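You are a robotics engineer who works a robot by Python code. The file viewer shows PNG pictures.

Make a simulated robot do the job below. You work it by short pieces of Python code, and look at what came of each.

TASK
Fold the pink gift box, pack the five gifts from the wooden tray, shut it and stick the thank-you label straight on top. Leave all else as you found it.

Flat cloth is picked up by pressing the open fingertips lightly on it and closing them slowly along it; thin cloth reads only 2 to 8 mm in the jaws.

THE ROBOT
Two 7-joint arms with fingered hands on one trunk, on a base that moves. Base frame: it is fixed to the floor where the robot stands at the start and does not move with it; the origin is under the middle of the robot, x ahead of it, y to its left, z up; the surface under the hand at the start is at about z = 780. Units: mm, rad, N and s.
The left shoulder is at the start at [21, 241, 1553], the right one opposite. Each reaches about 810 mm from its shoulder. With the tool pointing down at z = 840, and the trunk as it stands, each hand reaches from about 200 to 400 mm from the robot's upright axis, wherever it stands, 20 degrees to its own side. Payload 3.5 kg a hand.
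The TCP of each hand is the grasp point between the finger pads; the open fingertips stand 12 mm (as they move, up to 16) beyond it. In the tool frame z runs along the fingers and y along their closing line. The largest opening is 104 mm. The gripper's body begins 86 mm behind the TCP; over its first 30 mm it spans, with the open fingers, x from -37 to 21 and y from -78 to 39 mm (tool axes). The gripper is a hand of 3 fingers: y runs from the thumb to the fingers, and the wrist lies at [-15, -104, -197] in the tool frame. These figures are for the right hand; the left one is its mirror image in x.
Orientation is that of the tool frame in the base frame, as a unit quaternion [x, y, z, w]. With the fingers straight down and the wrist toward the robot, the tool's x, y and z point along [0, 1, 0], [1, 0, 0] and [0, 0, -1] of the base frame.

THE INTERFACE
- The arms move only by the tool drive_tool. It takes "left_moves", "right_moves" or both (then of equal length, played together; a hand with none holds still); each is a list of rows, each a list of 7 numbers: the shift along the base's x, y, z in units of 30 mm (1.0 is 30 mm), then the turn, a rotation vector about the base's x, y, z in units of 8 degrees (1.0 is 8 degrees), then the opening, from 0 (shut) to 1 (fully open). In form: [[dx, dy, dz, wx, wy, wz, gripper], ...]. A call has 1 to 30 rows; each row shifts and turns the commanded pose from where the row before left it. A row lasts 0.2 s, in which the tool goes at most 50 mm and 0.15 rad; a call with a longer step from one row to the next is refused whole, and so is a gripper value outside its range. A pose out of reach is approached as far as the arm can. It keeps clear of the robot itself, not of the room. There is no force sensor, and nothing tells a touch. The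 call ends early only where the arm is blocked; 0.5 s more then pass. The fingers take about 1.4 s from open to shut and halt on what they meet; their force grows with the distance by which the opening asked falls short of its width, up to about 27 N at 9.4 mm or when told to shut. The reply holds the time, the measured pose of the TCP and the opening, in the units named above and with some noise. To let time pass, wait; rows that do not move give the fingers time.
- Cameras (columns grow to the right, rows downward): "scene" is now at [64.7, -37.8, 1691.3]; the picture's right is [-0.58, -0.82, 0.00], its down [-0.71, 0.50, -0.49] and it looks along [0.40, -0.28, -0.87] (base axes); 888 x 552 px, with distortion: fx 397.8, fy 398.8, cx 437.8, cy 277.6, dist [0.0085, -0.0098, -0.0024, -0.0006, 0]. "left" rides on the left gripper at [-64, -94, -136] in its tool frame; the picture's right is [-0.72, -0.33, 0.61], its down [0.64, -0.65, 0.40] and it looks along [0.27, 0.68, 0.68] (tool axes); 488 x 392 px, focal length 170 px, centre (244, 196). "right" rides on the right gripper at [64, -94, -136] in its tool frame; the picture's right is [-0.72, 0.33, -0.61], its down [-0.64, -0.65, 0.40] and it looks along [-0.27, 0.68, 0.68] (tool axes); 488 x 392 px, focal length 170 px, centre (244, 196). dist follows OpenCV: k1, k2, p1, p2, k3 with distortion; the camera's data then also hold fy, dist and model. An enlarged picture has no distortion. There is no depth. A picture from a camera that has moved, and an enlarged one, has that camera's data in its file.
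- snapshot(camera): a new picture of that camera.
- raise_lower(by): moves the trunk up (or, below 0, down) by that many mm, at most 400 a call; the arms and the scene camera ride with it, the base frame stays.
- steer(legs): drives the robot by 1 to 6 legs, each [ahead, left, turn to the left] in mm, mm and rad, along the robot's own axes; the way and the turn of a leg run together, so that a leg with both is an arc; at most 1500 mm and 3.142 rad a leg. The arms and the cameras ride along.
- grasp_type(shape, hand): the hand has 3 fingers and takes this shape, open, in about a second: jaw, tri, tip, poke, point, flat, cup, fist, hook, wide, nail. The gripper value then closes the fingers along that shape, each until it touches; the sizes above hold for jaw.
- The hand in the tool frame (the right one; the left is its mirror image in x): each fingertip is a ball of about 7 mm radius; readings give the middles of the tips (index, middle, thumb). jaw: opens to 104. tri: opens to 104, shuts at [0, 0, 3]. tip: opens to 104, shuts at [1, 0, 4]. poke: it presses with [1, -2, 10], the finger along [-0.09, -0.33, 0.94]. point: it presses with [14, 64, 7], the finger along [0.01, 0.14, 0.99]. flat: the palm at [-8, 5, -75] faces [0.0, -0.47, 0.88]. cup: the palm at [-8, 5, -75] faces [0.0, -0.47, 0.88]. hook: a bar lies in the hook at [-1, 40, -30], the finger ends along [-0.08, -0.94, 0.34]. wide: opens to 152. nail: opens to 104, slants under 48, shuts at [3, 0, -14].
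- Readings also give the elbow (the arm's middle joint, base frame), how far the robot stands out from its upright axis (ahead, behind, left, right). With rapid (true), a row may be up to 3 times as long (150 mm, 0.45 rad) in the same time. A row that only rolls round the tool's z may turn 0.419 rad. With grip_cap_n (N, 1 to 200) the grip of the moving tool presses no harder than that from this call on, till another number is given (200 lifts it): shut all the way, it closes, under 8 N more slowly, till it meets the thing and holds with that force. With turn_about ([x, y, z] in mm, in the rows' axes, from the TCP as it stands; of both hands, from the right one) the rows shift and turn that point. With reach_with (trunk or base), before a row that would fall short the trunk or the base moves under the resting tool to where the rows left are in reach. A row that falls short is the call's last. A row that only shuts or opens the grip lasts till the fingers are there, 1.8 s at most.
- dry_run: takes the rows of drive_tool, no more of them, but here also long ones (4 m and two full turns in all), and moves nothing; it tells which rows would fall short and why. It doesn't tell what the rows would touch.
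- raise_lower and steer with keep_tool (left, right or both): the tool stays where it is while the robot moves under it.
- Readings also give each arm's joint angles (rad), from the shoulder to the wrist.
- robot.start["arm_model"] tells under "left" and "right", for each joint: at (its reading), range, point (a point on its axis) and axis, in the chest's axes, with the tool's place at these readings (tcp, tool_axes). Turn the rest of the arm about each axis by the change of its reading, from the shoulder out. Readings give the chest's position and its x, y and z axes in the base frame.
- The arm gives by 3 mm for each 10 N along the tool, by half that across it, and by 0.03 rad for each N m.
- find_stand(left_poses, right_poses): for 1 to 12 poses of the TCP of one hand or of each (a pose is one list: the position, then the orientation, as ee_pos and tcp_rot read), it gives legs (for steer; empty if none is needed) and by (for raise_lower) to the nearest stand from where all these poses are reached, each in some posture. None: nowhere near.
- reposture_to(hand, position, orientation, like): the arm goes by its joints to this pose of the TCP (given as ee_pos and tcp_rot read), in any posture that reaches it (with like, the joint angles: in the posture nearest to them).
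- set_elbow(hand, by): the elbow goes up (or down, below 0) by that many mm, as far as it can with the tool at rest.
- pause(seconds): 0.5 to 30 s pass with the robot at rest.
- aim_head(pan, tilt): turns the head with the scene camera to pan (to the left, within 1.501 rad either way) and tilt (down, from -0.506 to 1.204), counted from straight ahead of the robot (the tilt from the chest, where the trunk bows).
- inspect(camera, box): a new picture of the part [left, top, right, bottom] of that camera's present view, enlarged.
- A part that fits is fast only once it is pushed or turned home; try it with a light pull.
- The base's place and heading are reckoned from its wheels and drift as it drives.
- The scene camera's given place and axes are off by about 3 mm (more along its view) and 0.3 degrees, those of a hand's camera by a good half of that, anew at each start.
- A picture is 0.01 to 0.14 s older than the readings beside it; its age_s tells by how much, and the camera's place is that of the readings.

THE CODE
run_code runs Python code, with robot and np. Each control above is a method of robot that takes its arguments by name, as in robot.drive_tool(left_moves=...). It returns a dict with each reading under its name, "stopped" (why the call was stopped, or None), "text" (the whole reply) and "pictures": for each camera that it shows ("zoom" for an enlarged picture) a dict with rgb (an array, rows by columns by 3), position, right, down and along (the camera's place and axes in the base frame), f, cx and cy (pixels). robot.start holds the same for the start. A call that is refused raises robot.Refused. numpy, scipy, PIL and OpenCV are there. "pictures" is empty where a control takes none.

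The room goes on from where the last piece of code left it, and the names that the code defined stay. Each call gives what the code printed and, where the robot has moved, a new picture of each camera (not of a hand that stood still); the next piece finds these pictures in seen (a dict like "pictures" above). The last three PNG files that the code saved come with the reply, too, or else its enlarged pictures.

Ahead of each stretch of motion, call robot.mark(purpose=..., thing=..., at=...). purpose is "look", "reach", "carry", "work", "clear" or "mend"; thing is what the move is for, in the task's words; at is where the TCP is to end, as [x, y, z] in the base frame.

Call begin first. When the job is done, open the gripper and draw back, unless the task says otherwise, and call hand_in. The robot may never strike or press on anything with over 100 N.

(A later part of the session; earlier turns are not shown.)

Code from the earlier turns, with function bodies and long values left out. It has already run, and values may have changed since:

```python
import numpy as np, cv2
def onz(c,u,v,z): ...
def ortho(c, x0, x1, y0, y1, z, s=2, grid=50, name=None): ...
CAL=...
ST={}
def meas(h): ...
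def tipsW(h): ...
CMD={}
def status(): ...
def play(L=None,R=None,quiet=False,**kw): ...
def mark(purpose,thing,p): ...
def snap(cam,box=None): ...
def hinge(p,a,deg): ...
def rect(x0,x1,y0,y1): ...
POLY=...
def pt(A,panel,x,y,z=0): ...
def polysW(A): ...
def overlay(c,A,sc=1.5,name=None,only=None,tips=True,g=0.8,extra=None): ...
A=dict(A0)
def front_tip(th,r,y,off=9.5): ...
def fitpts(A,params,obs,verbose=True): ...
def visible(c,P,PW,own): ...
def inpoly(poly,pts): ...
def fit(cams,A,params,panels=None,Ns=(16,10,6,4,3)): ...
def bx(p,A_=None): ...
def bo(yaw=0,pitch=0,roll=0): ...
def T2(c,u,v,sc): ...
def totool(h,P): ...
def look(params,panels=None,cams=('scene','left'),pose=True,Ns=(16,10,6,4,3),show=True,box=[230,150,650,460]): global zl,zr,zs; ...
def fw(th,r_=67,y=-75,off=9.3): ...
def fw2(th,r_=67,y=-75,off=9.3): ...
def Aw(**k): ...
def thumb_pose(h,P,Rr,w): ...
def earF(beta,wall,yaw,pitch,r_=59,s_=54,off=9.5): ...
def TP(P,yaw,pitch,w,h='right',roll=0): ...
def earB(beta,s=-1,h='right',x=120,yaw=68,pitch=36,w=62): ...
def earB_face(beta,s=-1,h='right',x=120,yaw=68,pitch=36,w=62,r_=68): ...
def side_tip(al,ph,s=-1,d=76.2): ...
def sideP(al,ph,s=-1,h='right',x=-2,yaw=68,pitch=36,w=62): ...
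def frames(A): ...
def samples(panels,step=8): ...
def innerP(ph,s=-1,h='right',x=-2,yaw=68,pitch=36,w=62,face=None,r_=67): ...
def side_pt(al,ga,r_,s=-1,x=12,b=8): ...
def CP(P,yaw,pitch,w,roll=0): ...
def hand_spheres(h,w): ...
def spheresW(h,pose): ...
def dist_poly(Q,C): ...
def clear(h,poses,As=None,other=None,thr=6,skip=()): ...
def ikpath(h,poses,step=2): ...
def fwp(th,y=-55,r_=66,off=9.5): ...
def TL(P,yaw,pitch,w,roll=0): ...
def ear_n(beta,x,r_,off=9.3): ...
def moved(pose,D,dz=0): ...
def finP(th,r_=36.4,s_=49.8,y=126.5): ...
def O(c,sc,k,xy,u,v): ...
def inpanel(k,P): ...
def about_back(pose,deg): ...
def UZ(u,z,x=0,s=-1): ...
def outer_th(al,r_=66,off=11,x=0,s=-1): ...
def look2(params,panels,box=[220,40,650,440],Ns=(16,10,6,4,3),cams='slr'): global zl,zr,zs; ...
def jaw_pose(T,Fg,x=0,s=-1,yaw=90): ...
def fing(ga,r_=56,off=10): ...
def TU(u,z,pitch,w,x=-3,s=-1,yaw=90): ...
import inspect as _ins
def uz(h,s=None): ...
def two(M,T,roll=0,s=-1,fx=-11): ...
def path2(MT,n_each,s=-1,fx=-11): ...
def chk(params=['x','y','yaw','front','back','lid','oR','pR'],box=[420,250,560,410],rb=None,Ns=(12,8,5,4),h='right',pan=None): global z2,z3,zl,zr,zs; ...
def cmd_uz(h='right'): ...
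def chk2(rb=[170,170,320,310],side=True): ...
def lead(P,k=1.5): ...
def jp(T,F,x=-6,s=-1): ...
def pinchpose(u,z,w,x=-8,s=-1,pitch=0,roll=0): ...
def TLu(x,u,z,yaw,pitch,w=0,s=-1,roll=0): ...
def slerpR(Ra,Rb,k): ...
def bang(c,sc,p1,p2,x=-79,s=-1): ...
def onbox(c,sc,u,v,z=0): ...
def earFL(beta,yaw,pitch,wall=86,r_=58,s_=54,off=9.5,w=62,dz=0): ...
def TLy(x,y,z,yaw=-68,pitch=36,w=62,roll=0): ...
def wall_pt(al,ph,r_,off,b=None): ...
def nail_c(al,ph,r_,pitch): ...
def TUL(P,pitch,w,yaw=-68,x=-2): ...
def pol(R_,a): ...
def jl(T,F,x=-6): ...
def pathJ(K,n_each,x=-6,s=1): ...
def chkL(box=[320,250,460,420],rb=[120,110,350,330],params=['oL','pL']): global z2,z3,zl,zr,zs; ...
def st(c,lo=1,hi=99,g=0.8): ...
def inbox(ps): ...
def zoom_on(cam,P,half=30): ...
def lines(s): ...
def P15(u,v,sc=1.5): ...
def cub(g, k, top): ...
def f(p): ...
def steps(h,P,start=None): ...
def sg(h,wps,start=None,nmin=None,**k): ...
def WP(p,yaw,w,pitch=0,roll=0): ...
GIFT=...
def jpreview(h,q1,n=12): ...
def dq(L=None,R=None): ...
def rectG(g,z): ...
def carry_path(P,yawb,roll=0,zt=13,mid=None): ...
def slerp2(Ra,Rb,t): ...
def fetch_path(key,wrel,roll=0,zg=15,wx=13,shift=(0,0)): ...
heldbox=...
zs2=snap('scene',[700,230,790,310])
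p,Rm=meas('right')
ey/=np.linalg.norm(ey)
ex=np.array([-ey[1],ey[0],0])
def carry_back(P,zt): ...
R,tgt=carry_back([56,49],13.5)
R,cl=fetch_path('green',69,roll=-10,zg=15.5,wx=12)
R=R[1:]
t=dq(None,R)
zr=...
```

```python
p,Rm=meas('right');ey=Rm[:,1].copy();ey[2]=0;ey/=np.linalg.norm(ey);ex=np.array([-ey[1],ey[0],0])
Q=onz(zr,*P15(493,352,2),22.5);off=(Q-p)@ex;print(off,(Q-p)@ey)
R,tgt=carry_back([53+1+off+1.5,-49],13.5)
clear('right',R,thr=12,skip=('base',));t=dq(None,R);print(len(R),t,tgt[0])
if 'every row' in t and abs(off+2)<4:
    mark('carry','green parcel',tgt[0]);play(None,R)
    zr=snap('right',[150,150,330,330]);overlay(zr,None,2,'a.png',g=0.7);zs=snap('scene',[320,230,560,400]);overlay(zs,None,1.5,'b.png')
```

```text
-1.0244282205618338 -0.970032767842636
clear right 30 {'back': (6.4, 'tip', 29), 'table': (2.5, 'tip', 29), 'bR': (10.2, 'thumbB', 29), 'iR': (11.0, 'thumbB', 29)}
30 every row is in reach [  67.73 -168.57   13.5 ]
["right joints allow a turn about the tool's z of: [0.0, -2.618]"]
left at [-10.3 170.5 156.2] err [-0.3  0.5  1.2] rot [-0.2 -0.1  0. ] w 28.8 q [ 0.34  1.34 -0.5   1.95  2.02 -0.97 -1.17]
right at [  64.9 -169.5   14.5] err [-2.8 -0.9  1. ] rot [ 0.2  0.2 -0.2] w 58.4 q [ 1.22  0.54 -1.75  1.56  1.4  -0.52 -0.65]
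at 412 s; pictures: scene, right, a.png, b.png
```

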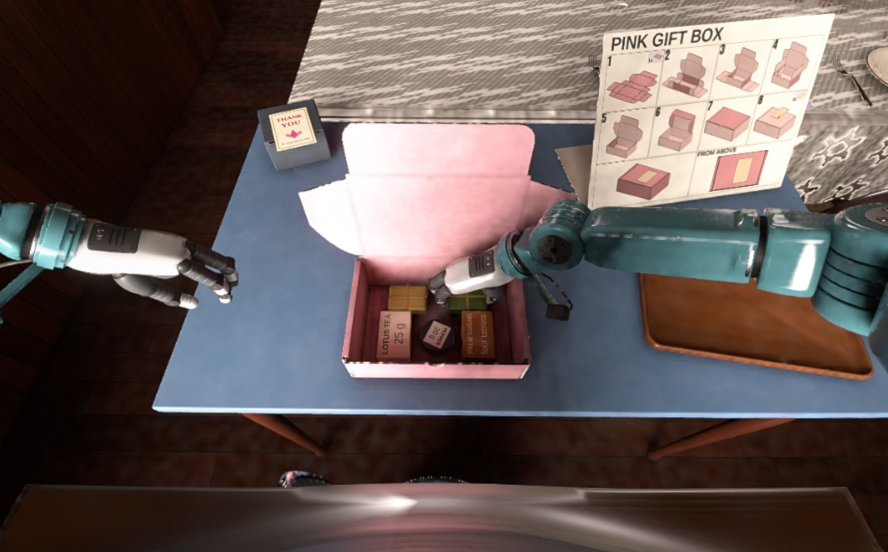

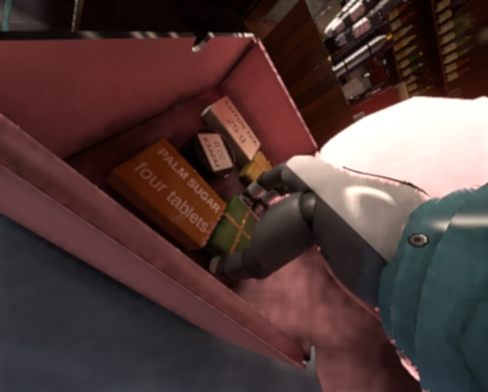

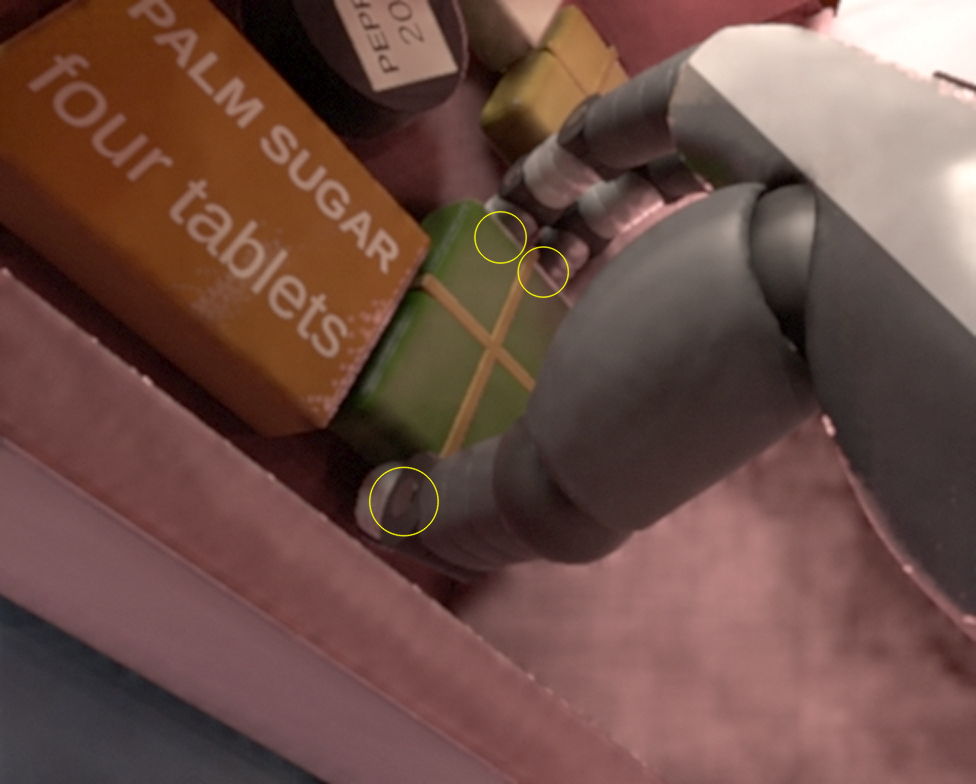

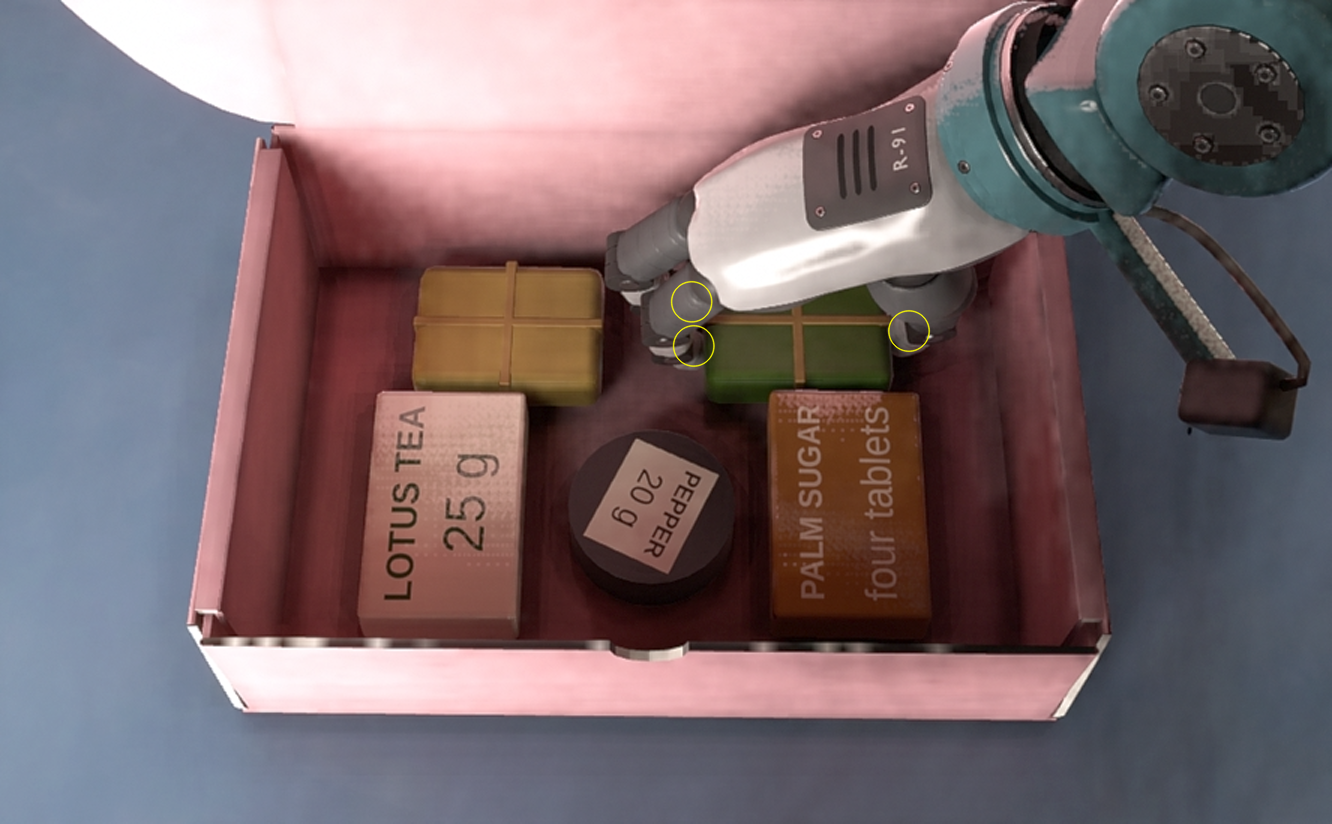

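```python
for k in ['lid','tuck','dL','dR','back','front']: print(k,np.round(POLY[k],1).tolist())
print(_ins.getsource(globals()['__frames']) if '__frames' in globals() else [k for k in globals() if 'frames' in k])
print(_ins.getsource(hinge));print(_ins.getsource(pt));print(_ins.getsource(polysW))
print(np.round(frames(A)['lid'],2));print(A)
```

```text
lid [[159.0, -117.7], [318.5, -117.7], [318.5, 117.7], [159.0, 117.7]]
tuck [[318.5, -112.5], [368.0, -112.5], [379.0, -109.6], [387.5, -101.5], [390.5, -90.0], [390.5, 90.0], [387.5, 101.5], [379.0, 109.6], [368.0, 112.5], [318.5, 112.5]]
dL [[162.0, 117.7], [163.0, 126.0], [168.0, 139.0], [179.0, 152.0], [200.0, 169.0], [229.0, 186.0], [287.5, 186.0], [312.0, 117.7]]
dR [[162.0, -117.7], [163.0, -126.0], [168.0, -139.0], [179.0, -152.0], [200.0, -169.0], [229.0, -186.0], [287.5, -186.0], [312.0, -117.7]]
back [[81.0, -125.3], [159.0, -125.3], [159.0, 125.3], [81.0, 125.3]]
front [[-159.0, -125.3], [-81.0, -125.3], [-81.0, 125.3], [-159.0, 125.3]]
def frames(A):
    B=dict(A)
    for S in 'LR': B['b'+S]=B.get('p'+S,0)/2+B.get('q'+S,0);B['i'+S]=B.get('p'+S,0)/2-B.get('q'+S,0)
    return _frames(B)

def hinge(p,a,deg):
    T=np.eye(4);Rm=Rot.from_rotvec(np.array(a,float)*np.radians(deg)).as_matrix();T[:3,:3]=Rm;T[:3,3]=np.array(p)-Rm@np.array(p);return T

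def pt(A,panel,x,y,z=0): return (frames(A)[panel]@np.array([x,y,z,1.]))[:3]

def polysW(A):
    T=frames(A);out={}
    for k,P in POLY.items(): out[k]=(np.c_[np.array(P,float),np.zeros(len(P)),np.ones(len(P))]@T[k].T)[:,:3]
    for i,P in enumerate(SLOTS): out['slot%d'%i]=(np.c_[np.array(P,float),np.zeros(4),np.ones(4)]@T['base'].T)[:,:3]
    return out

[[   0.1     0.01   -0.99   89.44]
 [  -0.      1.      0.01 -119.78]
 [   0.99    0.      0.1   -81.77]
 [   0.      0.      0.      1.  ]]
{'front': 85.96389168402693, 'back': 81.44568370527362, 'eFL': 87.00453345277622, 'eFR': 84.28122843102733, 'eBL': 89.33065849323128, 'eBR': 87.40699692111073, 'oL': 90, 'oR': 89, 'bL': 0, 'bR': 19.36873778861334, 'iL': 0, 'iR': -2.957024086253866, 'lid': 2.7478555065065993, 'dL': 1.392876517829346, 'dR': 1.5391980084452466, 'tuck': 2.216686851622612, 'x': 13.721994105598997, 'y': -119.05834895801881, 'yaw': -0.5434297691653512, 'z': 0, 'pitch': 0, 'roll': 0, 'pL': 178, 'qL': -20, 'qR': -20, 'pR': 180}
at 412 s; pictures: none, as the robot has not moved
```

```python
SG={'left':1,'right':-1}
def lidP(B,sg_,X,Y,s): return pt(B,'lid',159+s,sg_*(117.7+Y),-X)
def lidpose(B,h,T,Fm,s,tilt,wcmd=None):
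    """T: thumb centre (X,Y); Fm: middle between the fingertips (X,Y); tilt: wrist toward the lid's inner side"""
    sg_=SG[h];Fr=frames(B)['lid'][:3,:3];Tw=lidP(B,sg_,*T,s);Fw=lidP(B,sg_,*Fm,s)
    y=(Fw-Tw);d=np.linalg.norm(y);y/=d;z=-Fr[:,0];z=z-y*(y@z);z/=np.linalg.norm(z)
    x=np.cross(y,z);xb=x*np.sign(x@-Fr[:,2])
    z=np.cos(np.radians(tilt))*z+np.sin(np.radians(tilt))*xb
    Rm=np.c_[np.cross(y,z),y,z];w=max(d-14.3,0)
    p=Tw+y*(w/2+7.3)-z*2.8
    return (p,Rm,(w if wcmd is None else wcmd)/104)
def Tflap(d,r,off=9.7):
    a=np.radians(d);return (-r*np.sin(a)+off*np.cos(a),r*np.cos(a)+off*np.sin(a))
zs=snap('scene',[220,40,650,440]);zl=snap('left')
fit([zs,zl],A,['x','y','yaw','front','back','lid','dL','tuck'],['base','front','back','lid','tuck','dL','oL'],Ns=(8,5,4))
S0=116
PRE={h:lidpose(A,h,(20,54),(-19,-22),152,18) for h in SG};DN={h:lidpose(A,h,(19,54),(-17,-22),S0,18) for h in SG}
p0,R0_,g0=CMD['right'];o=(p0,R0_,68/104)
R=[o]+sg('right',[(p0+[-4,0,30],R0_,o[2],14),(p0+[-8,-10,95],R0_,o[2]),lidpose(A,'right',(-28,50),(-36,-28),140,18),PRE['right']],start=o,v=26)
L=sg('left',[lidpose(A,'left',(-45,85),(-50,15),150,14),PRE['left']],nmin=len(R))
for h,P in (('right',R),('left',L)):
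    clear(h,P+sg(h,[DN[h]],start=PRE[h],v=8),other=L if h=='right' else R,thr=8,skip=('base',));ikpath(h,P)
print(dq(L,R),len(L),len(R))
def foldwps(h):
    out=[];As=[]
    for d,r,F in [(-4,52,(-15.3,-22)),(15,50,(-15,-22)),(30,49,(-15,-23)),(45,47.5,(-15,-25)),(60,46,(-15,-28)),(72,45,(-20,-30)),(84,44.5,(-32,-28)),(94,44,(-41,-20))]:
        out.append(lidpose(A,h,Tflap(d,r),F,S0,18));As.append(Aw(dL=max(d,0),dR=max(d,0)))
    return out,As
for h in SG:
    W_,As=foldwps(h)
    for p,B in zip(W_,As): print(h,inbox(p),end=' ');clear(h,[p],As=B,thr=2,skip=('base',))
```

```text
{'x': 13.5, 'y': -117.1, 'yaw': -0.9, 'front': 85.7, 'back': 80.6, 'lid': 3.9, 'dL': 2.5, 'tuck': 1.9} n [261, 283] rms 0.48
clear right 20 {'back': (6.2, 'tip', 0), 'bR': (6.9, 'thumbB', 0), 'iR': (7.8, 'thumbB', 0), 'table': (2.5, 'tip', 0), 'dR': (4.5, 'thumb', 12), 'lid': (-2.3, 'tip', 19), 'tuck': (1.2, 'tip', 14)}
ik right max err 0.0 q end [ 1.5   0.7  -1.41  1.46  2.07 -1.23 -1.46] elbow [ -83. -534.  417.]
clear left 20 {'lid': (-2.3, 'tip', 19), 'tuck': (1.2, 'tip', 14), 'dL': (7.9, 'thumbIP', 19)}
ik left max err 0.0 q end [ 1.15  0.56 -0.81  1.43  1.69 -1.58 -1.4 ] elbow [-83. 262. 340.]
every row is in reach 15 15
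left ([102.6, 132.5, 194.5], [np.float64(-111.3), np.float64(2.0), np.float64(12.8)], np.float64(64.3)) clear left 1 {'lid': (-4.3, 'tip', 0), 'dL': (-0.7, 'thumbIP', 0)}
left ([94.3, 132.1, 195.3], [np.float64(-98.9), np.float64(0.9), np.float64(12.5)], np.float64(59.4)) clear left 1 {'lid': (-5.2, 'tip', 0), 'dL': (-3.3, 'thumbIP', 0)}
left ([88.1, 129.7, 195.9], [np.float64(-89.1), np.float64(-0.1), np.float64(12.5)], np.float64(56.0)) clear left 1 {'lid': (-5.3, 'tip', 0), 'dL': (-2.3, 'thumbIP', 0)}
left ([82.9, 125.1, 196.4], [np.float64(-79.9), np.float64(-1.0), np.float64(12.6)], np.float64(52.2)) clear left 1 {'lid': (-5.2, 'tip', 0), 'tuck': (0.5, 'pip', 0), 'dL': (-1.1, 'thumbIP', 0)}
left ([78.8, 119.0, 196.8], [np.float64(-71.5), np.float64(-1.8), np.float64(12.8)], np.float64(48.4)) clear left 1 {'lid': (-4.8, 'tip', 0), 'tuck': (-1.4, 'pip', 0), 'dL': (0.3, 'thumb', 0)}
left ([73.9, 113.8, 197.3], [np.float64(-69.6), np.float64(-1.9), np.float64(12.8)], np.float64(42.4)) clear left 1 {'lid': (0.3, 'tip', 0), 'dL': (0.4, 'thumb', 0)}
left ([66.2, 110.5, 198.0], [np.float64(-75.2), np.float64(-1.4), np.float64(12.7)], np.float64(29.5)) clear left 1 {'dL': (0.6, 'thumb', 0)}
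left ([61.0, 110.7, 198.5], [np.float64(-82.4), np.float64(-0.7), np.float64(12.5)], np.float64(12.5)) clear left 1 {'dL': (0.8, 'thumb', 0)}
right ([102.6, -132.5, 194.5], [np.float64(111.3), np.float64(2.0), np.float64(-12.8)], np.float64(64.3)) clear right 1 {'lid': (-4.3, 'tip', 0), 'dR': (-0.7, 'thumbIP', 0)}
right ([94.3, -132.1, 195.3], [np.float64(98.9), np.float64(0.9), np.float64(-12.5)], np.float64(59.4)) clear right 1 {'lid': (-5.2, 'tip', 0), 'dR': (-3.3, 'thumbIP', 0)}
right ([88.1, -129.7, 195.9], [np.float64(89.1), np.float64(-0.1), np.float64(-12.5)], np.float64(56.0)) clear right 1 {'lid': (-5.3, 'tip', 0), 'dR': (-2.3, 'thumbIP', 0)}
right ([82.9, -125.1, 196.4], [np.float64(79.9), np.float64(-1.0), np.float64(-12.6)], np.float64(52.2)) clear right 1 {'lid': (-5.2, 'tip', 0), 'tuck': (0.5, 'pip', 0), 'dR': (-1.1, 'thumbIP', 0)}
right ([78.8, -119.0, 196.8], [np.float64(71.5), np.float64(-1.8), np.float64(-12.8)], np.float64(48.4)) clear right 1 {'lid': (-4.8, 'tip', 0), 'tuck': (-1.4, 'pip', 0), 'dR': (0.3, 'thumb', 0)}
right ([73.9, -113.8, 197.3], [np.float64(69.6), np.float64(-1.9), np.float64(-12.8)], np.float64(42.4)) clear right 1 {'lid': (0.3, 'tip', 0), 'dR': (0.4, 'thumb', 0)}
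right ([66.2, -110.5, 198.0], [np.float64(75.2), np.float64(-1.4), np.float64(-12.7)], np.float64(29.5)) clear right 1 {'dR': (0.6, 'thumb', 0)}
right ([61.0, -110.7, 198.5], [np.float64(82.4), np.float64(-0.7), np.float64(-12.5)], np.float64(12.5)) clear right 1 {'dR': (0.8, 'thumb', 0)}
at 412 s; pictures: scene, 714_zoom.png
```

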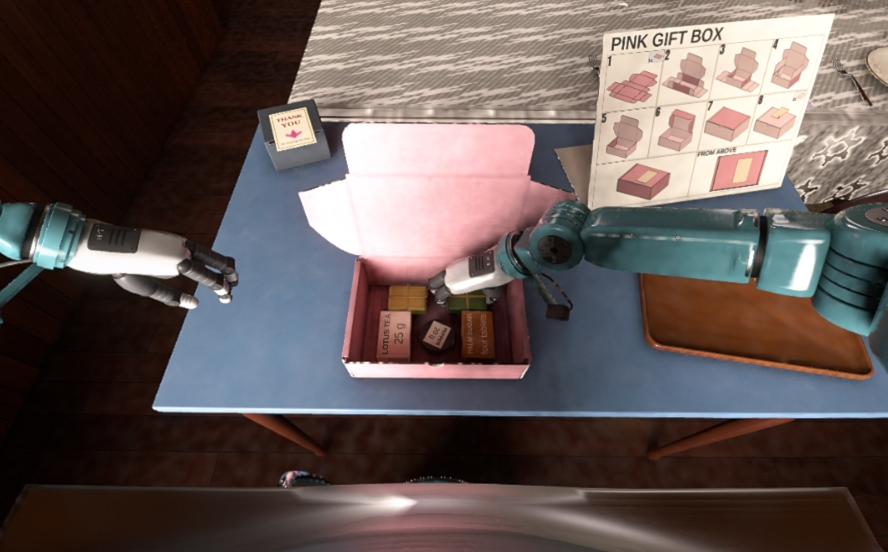

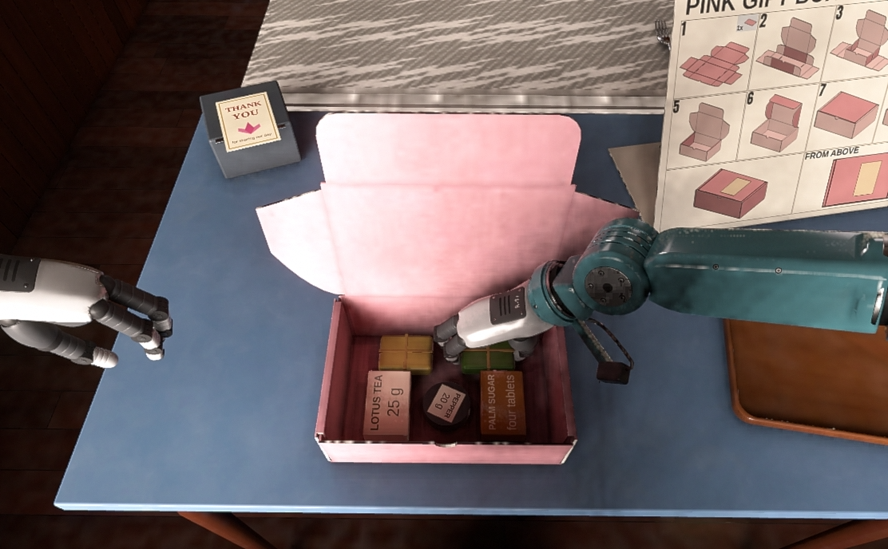

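```python
A.update(y=-118.5,yaw=-0.6,back=81.4,lid=2.8)
PRE={h:lidpose(A,h,(20,55),(-25,-22),152,18) for h in SG}
R=[o]+sg('right',[(p0+[-4,0,30],R0_,o[2],14),(p0+[-8,-10,95],R0_,o[2]),lidpose(A,'right',(-26,52),(-38,-28),150,18),PRE['right']],start=o,v=24)
L=sg('left',[lidpose(A,'left',(-45,85),(-52,15),152,14),PRE['left']],nmin=len(R))
clear('right',R,other=L,thr=8,skip=('base',));clear('left',L,other=R,thr=8);t=dq(L,R);print(t)
if 'every row' in t:
    mark('reach','dust flaps of the gift box',PRE['right'][0]);play(L,R)
    zs=snap('scene',[220,40,650,440]);zl=snap('left');zr=snap('right')
    fit([zs,zl,zr],A,['x','y','yaw','front','back','lid','dL','dR','tuck'],['base','front','back','lid','tuck','dL','dR','oL','oR'],Ns=(8,5,4))
    def lidtips(h):
        Li=np.linalg.inv(frames(A)['lid']);T=(np.c_[tipsW(h),np.ones(3)]@Li.T)[:,:3]
        print(h,'X,Y,s (index, middle, thumb)',np.c_[-T[:,2],SG[h]*T[:,1]-117.7,T[:,0]-159].round(1).tolist())
    lidtips('left');lidtips('right')
    overlay(zs,A,1.5,'a.png');overlay(zl,A,2,'b.png');overlay(zr,A,2,'c.png')
```

```text
clear right 16 {'back': (6.2, 'tip', 0), 'table': (2.5, 'tip', 0), 'dR': (7.7, 'thumb', 13), 'lid': (6.1, 'tip', 15), 'tuck': (7.0, 'tip', 15)}
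clear left 16 {'lid': (6.1, 'tip', 15), 'tuck': (7.0, 'tip', 15)}
every row is in reach
["left joints allow a turn about the tool's z of: [1.92, -2.618]", "right joints allow a turn about the tool's z of: [1.047, -1.92]"]
left at [120.5  13.8 230.4] err [ 1.3 -1.1 -0.2] rot [-0.2 -0.1  0.1] w 77.4 q [ 1.14  0.54 -0.79  1.42  1.7  -1.62 -1.44]
right at [ 115.8 -253.8  231.4] err [-0.5  0.3  0.8] rot [0.3 0.4 0.1] w 74.6 q [ 1.5   0.69 -1.41  1.43  2.1  -1.28 -1.53]
{'x': 13.8, 'y': -118.4, 'yaw': -0.6, 'front': 85.9, 'back': 88.1, 'lid': -3.3, 'dL': -9.3, 'dR': -8.5, 'tuck': -7.0} n [271, 358, 381] rms 0.92
left X,Y,s (index, middle, thumb) [[-16.9, -20.5, 148.9], [-3.9, -27.8, 154.5], [31.8, 54.5, 151.4]]
right X,Y,s (index, middle, thumb) [[-20.5, -18.1, 150.3], [-6.0, -28.3, 155.3], [29.9, 54.8, 151.9]]
at 417 s; pictures: scene, right, left, a.png, b.png, c.png
```

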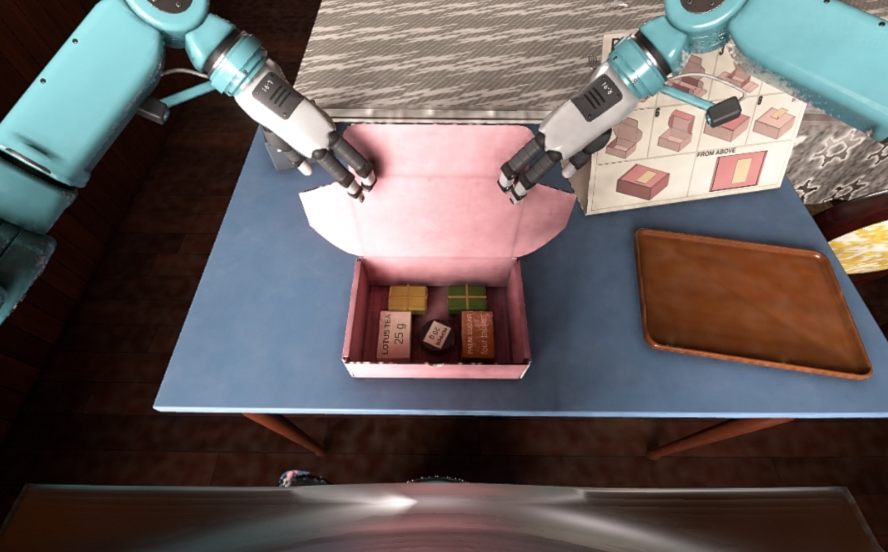

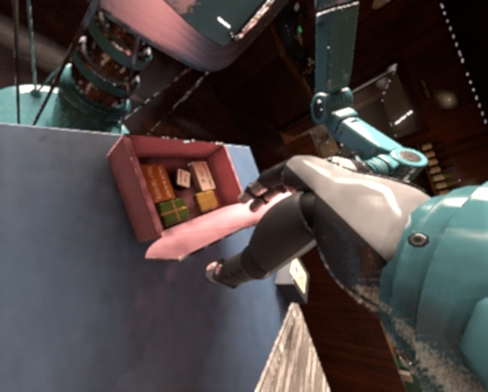

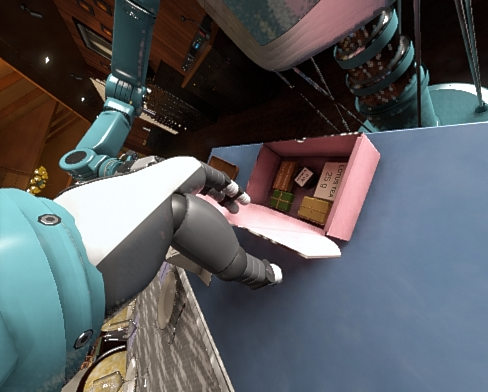

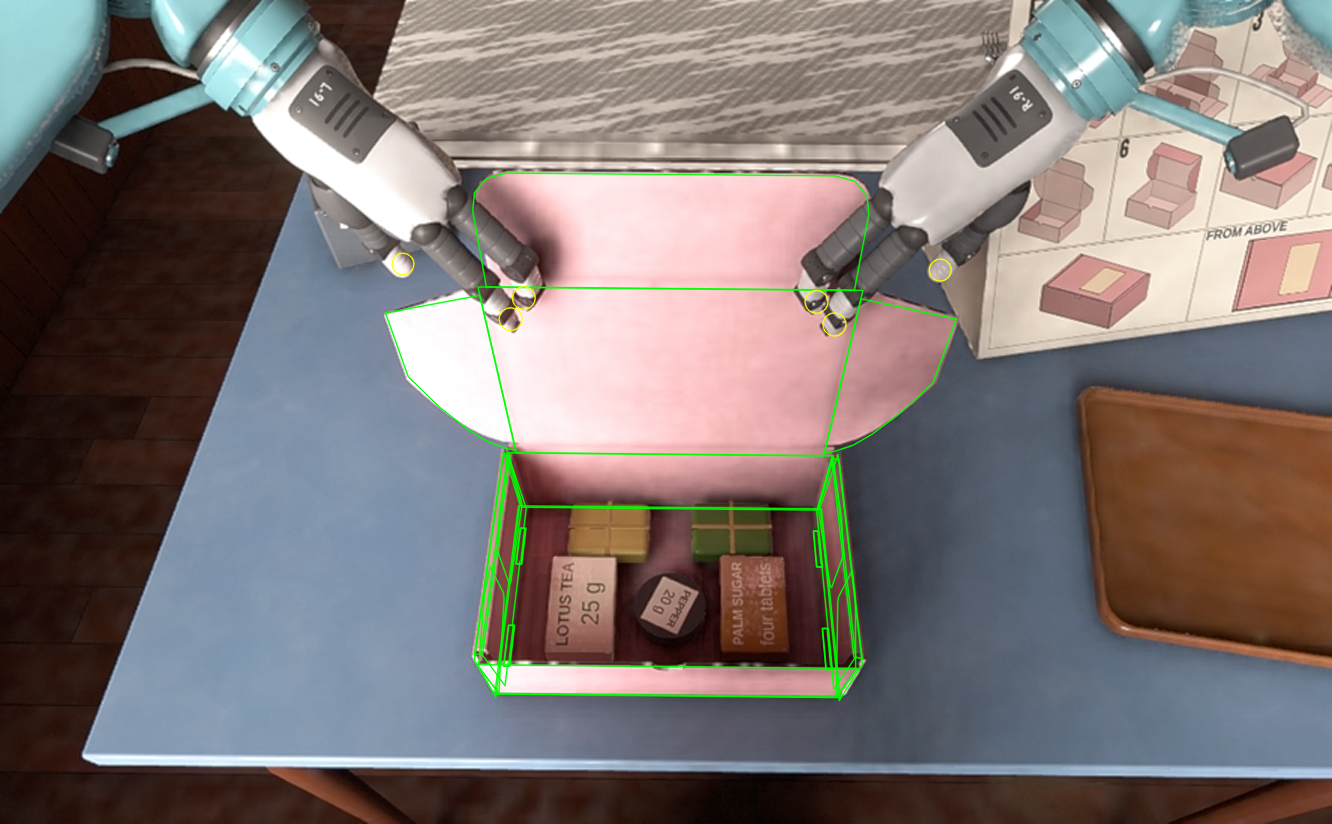

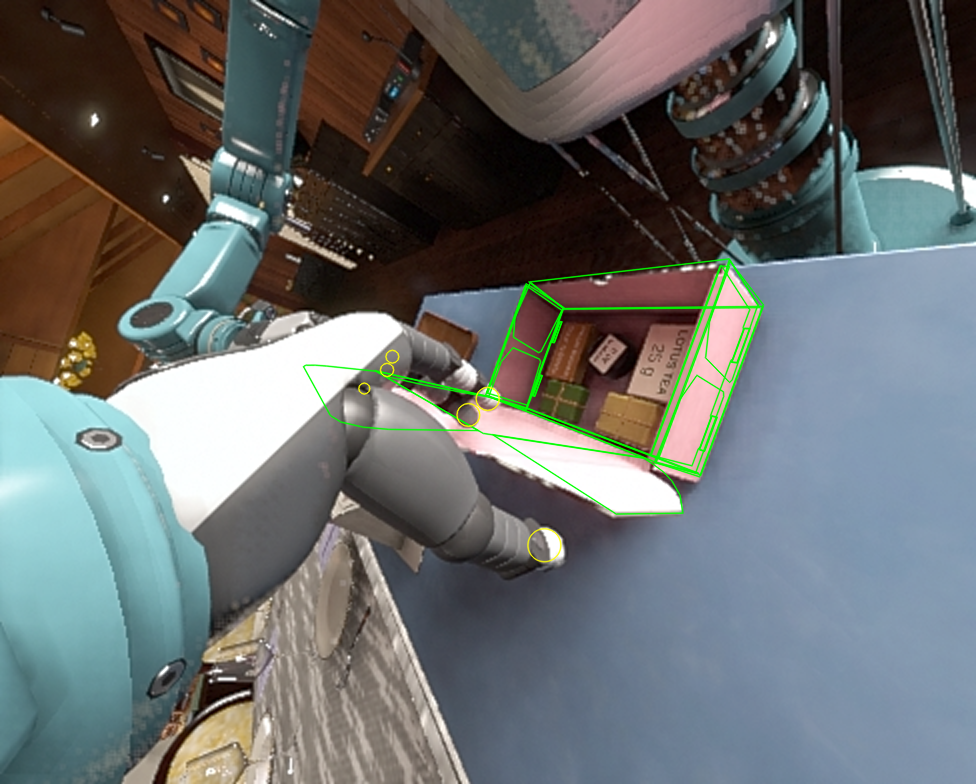

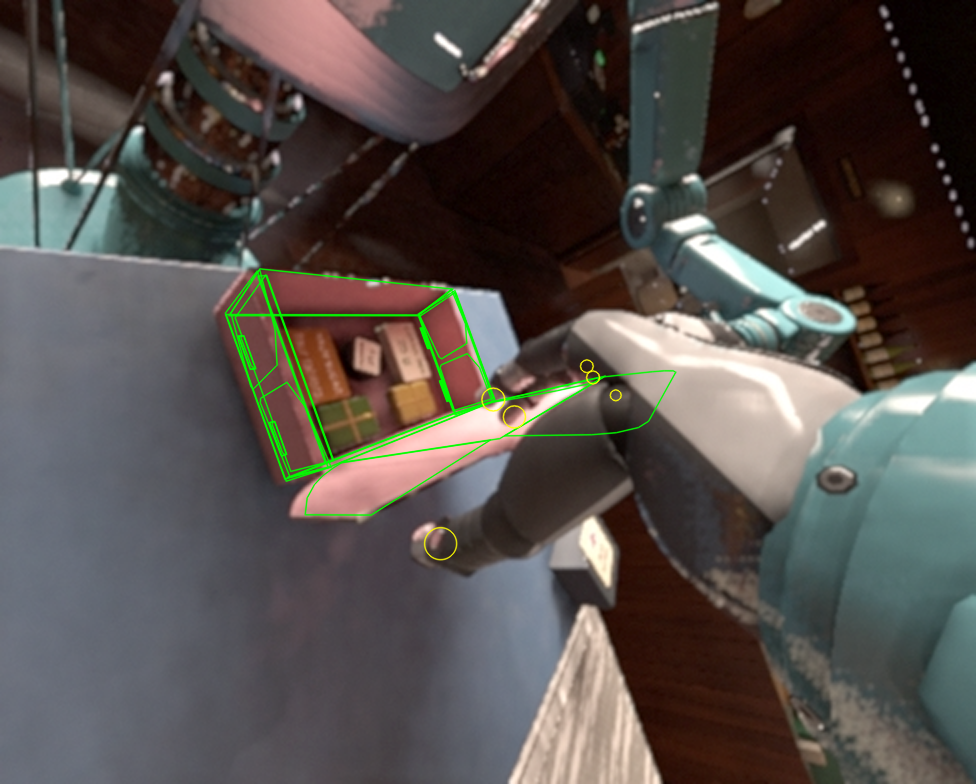

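```python
A.update(back=81.4,lid=2.8,dL=1.5,dR=1.5,tuck=2)
zs=snap('scene',[220,40,650,440]);zl=snap('left');zr=snap('right')
fit([zs,zl],A,['x','y','yaw','front','back','lid'],['base','front','back','lid','tuck','dL','dR','oL','oR'],Ns=(8,5,4))
lidtips('left');lidtips('right')
z1=snap('left',[180,130,400,290]);z2=snap('right',[90,120,310,290]);z3=snap('scene',[280,110,600,290])
overlay(z3,A,1.5,'a.png');overlay(z1,A,2,'b.png');overlay(z2,A,2,'c.png')
print({k:np.array(v).round(4).tolist() for k,v in CAL.items()})
```

```text
{'x': 13.8, 'y': -118.1, 'yaw': -0.8, 'front': 85.6, 'back': 81.8, 'lid': 2.3} n [323, 338] rms 0.62
left X,Y,s (index, middle, thumb) [[-27.3, -20.6, 148.5], [-14.4, -27.9, 154.3], [21.1, 54.6, 151.5]]
right X,Y,s (index, middle, thumb) [[-30.3, -18.0, 149.9], [-15.9, -28.2, 155.1], [20.3, 54.8, 152.1]]
{'scene': [0.0018, 0.0009, -0.0031, -0.3, 0.6, -1.0], 'left': [-0.0023, -0.0014, 0.0003, 0.1, -0.06, 1.1], 'right': [-0.0003, -0.0032, -0.0028, 0.4, -0.7, -0.9]}
at 417 s; pictures: a.png, b.png, c.png
```

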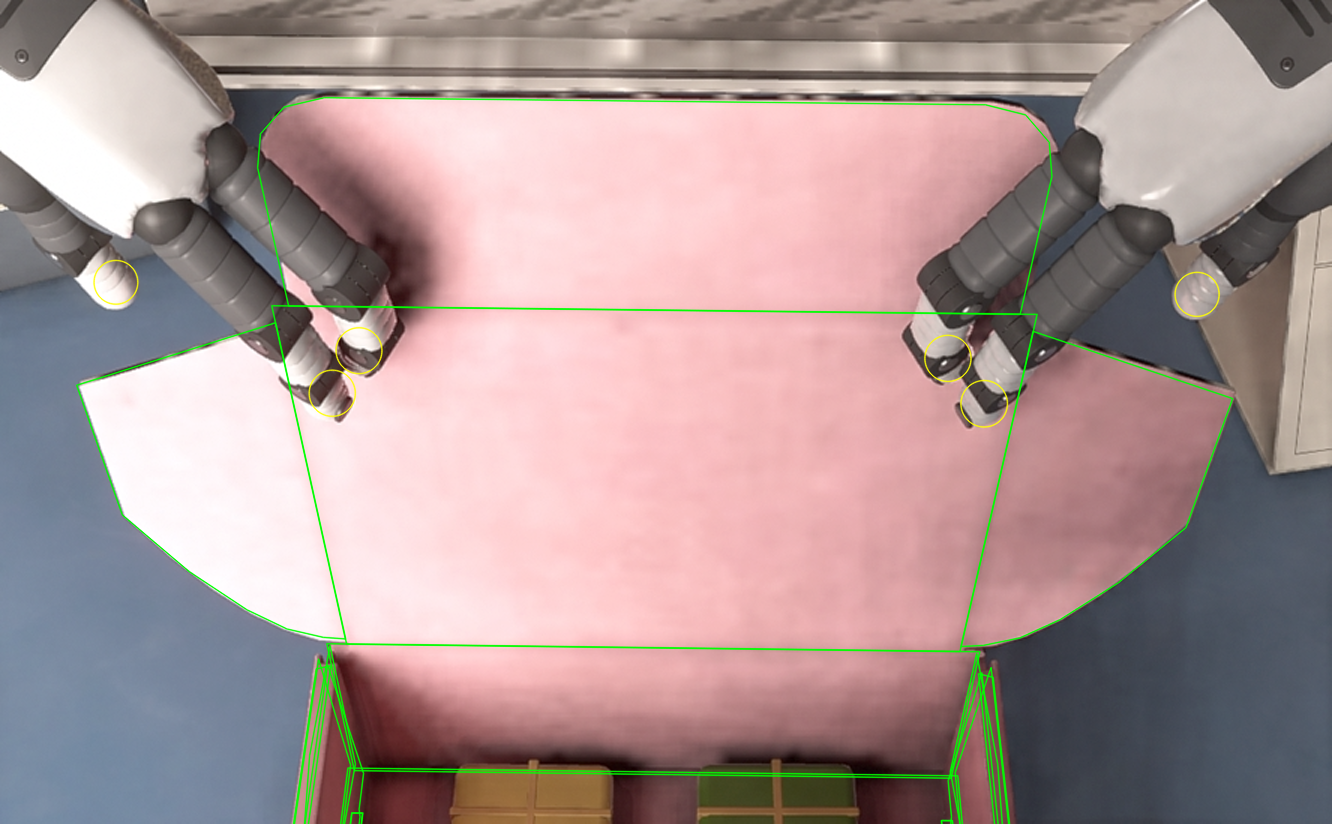

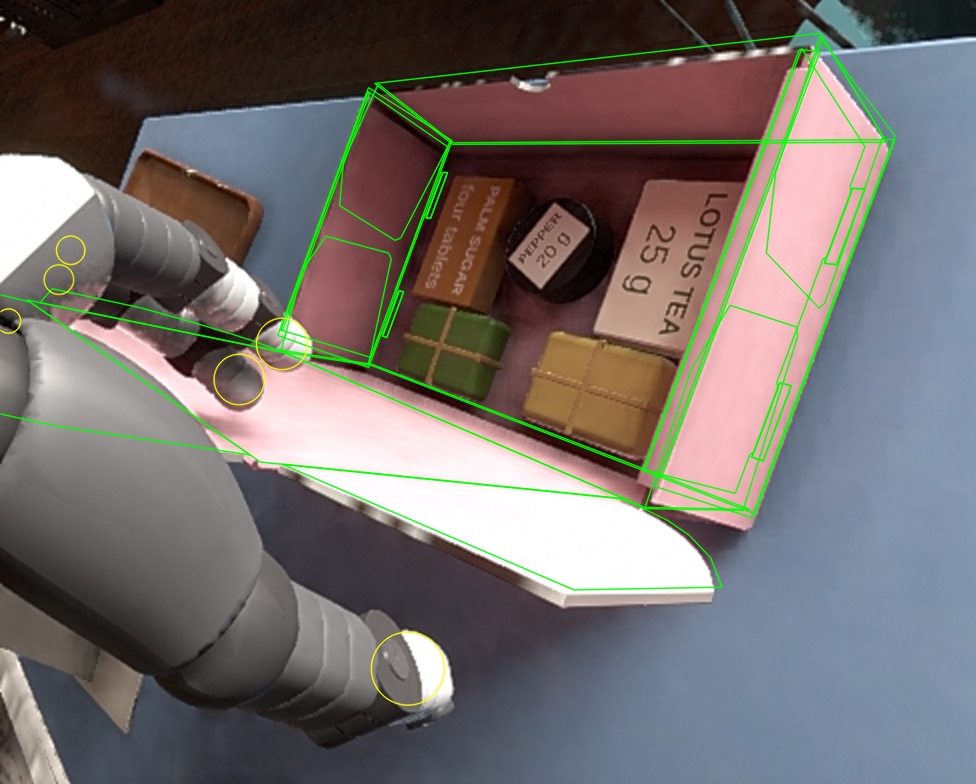

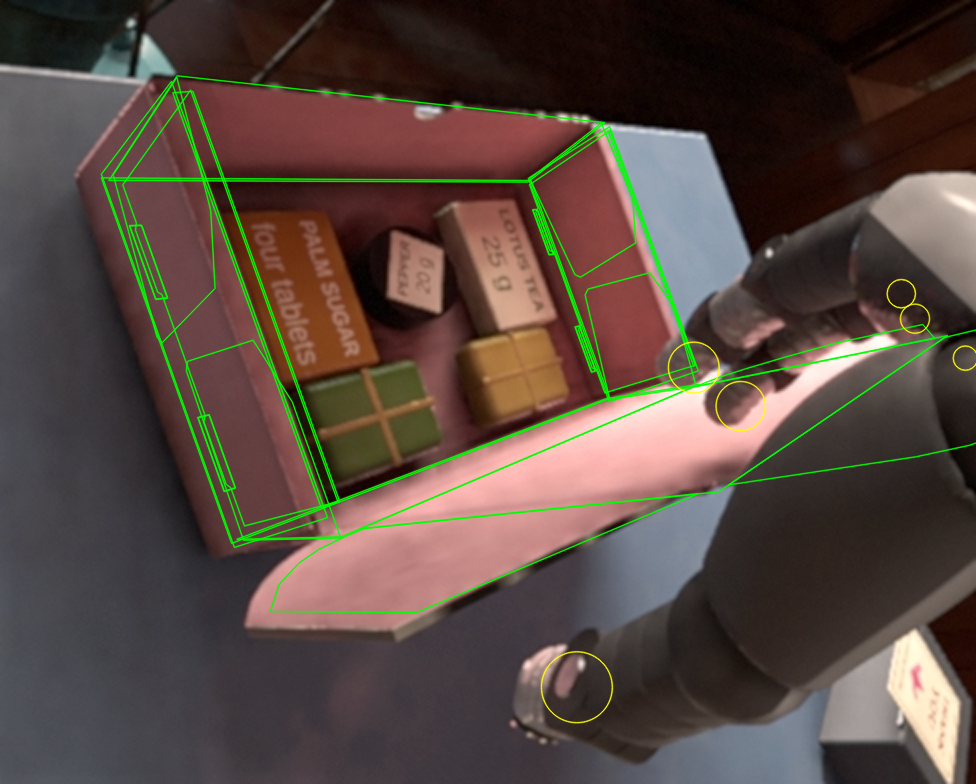

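```python
def foldwps(h):
    out=[]
    for d,r,F in [(-3,52,(-18,-22)),(15,50,(-17.5,-22)),(30,49,(-17.5,-23)),(45,47.5,(-18,-25)),(60,46,(-19,-28)),(72,45,(-23,-29)),(84,44.5,(-33,-26)),(94,44,(-41,-19))]:
        out.append(lidpose(A,h,Tflap(d,r),F,S0,18))
    T=Tflap(94,44);out.append(lidpose(A,h,T,(T[0]+1.2,T[1]-16.7),S0,18,wcmd=0))
    return out
PP={}
for h in SG:
    dn=lidpose(A,h,(19,54),(-21,-22),S0+3,18);W_=foldwps(h)
    P1=sg(h,[dn],nmin=3);P2=sg(h,W_,start=dn,nmin=16)
    PP[h]=lead(P1+P2+[P2[-1]]*2,1.2);print(len(P1),len(P2),steps(h,PP[h]))
t=dq(PP['left'],PP['right']);print(t)
if 'every row' in t and len(PP['left'])==len(PP['right']):
    mark('work','dust flaps of the gift box',PP['right'][-1][0]);play(PP['left'],PP['right'],grip_cap_n=12)
    A.update(dL=94,dR=94)
    zs=snap('scene',[280,110,600,400]);zl=snap('left');zr=snap('right')
    lidtips('left');lidtips('right')
    overlay(zs,A,1.5,'a.png');overlay(zl,A,2,'b.png');overlay(zr,A,2,'c.png')
```

```text
3 16 (np.float64(10.983285788355255), 0.06900569659850639)
3 16 (np.float64(11.006314780860952), 0.06900569659850644)
every row is in reach
["left joints allow a turn about the tool's z of: [2.967, -2.269]", "right joints allow a turn about the tool's z of: [1.92, -2.967]"]
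left at [ 75.9  -2.4 200. ] err [1.6 0.8 0.9] rot [-0.3 -0.  -0. ] w 14.1 q [ 0.95  0.72 -0.85  1.96  1.31 -1.27 -0.61]
right at [  71.3 -234.9  200.1] err [ 0.4 -0.2  1. ] rot [ 0.2 -0.1 -0. ] w 16.0 q [ 1.59  0.86 -1.67  1.98  1.54 -0.78 -0.48]
left X,Y,s (index, middle, thumb) [[-48.4, -9.6, 117.2], [-32.3, -11.4, 120.8], [-44.8, 5.9, 119.1]]
right X,Y,s (index, middle, thumb) [[-48.7, -10.0, 115.8], [-33.8, -12.5, 120.1], [-45.6, 7.0, 120.1]]
at 421 s; pictures: scene, right, left, a.png, b.png, c.png
```

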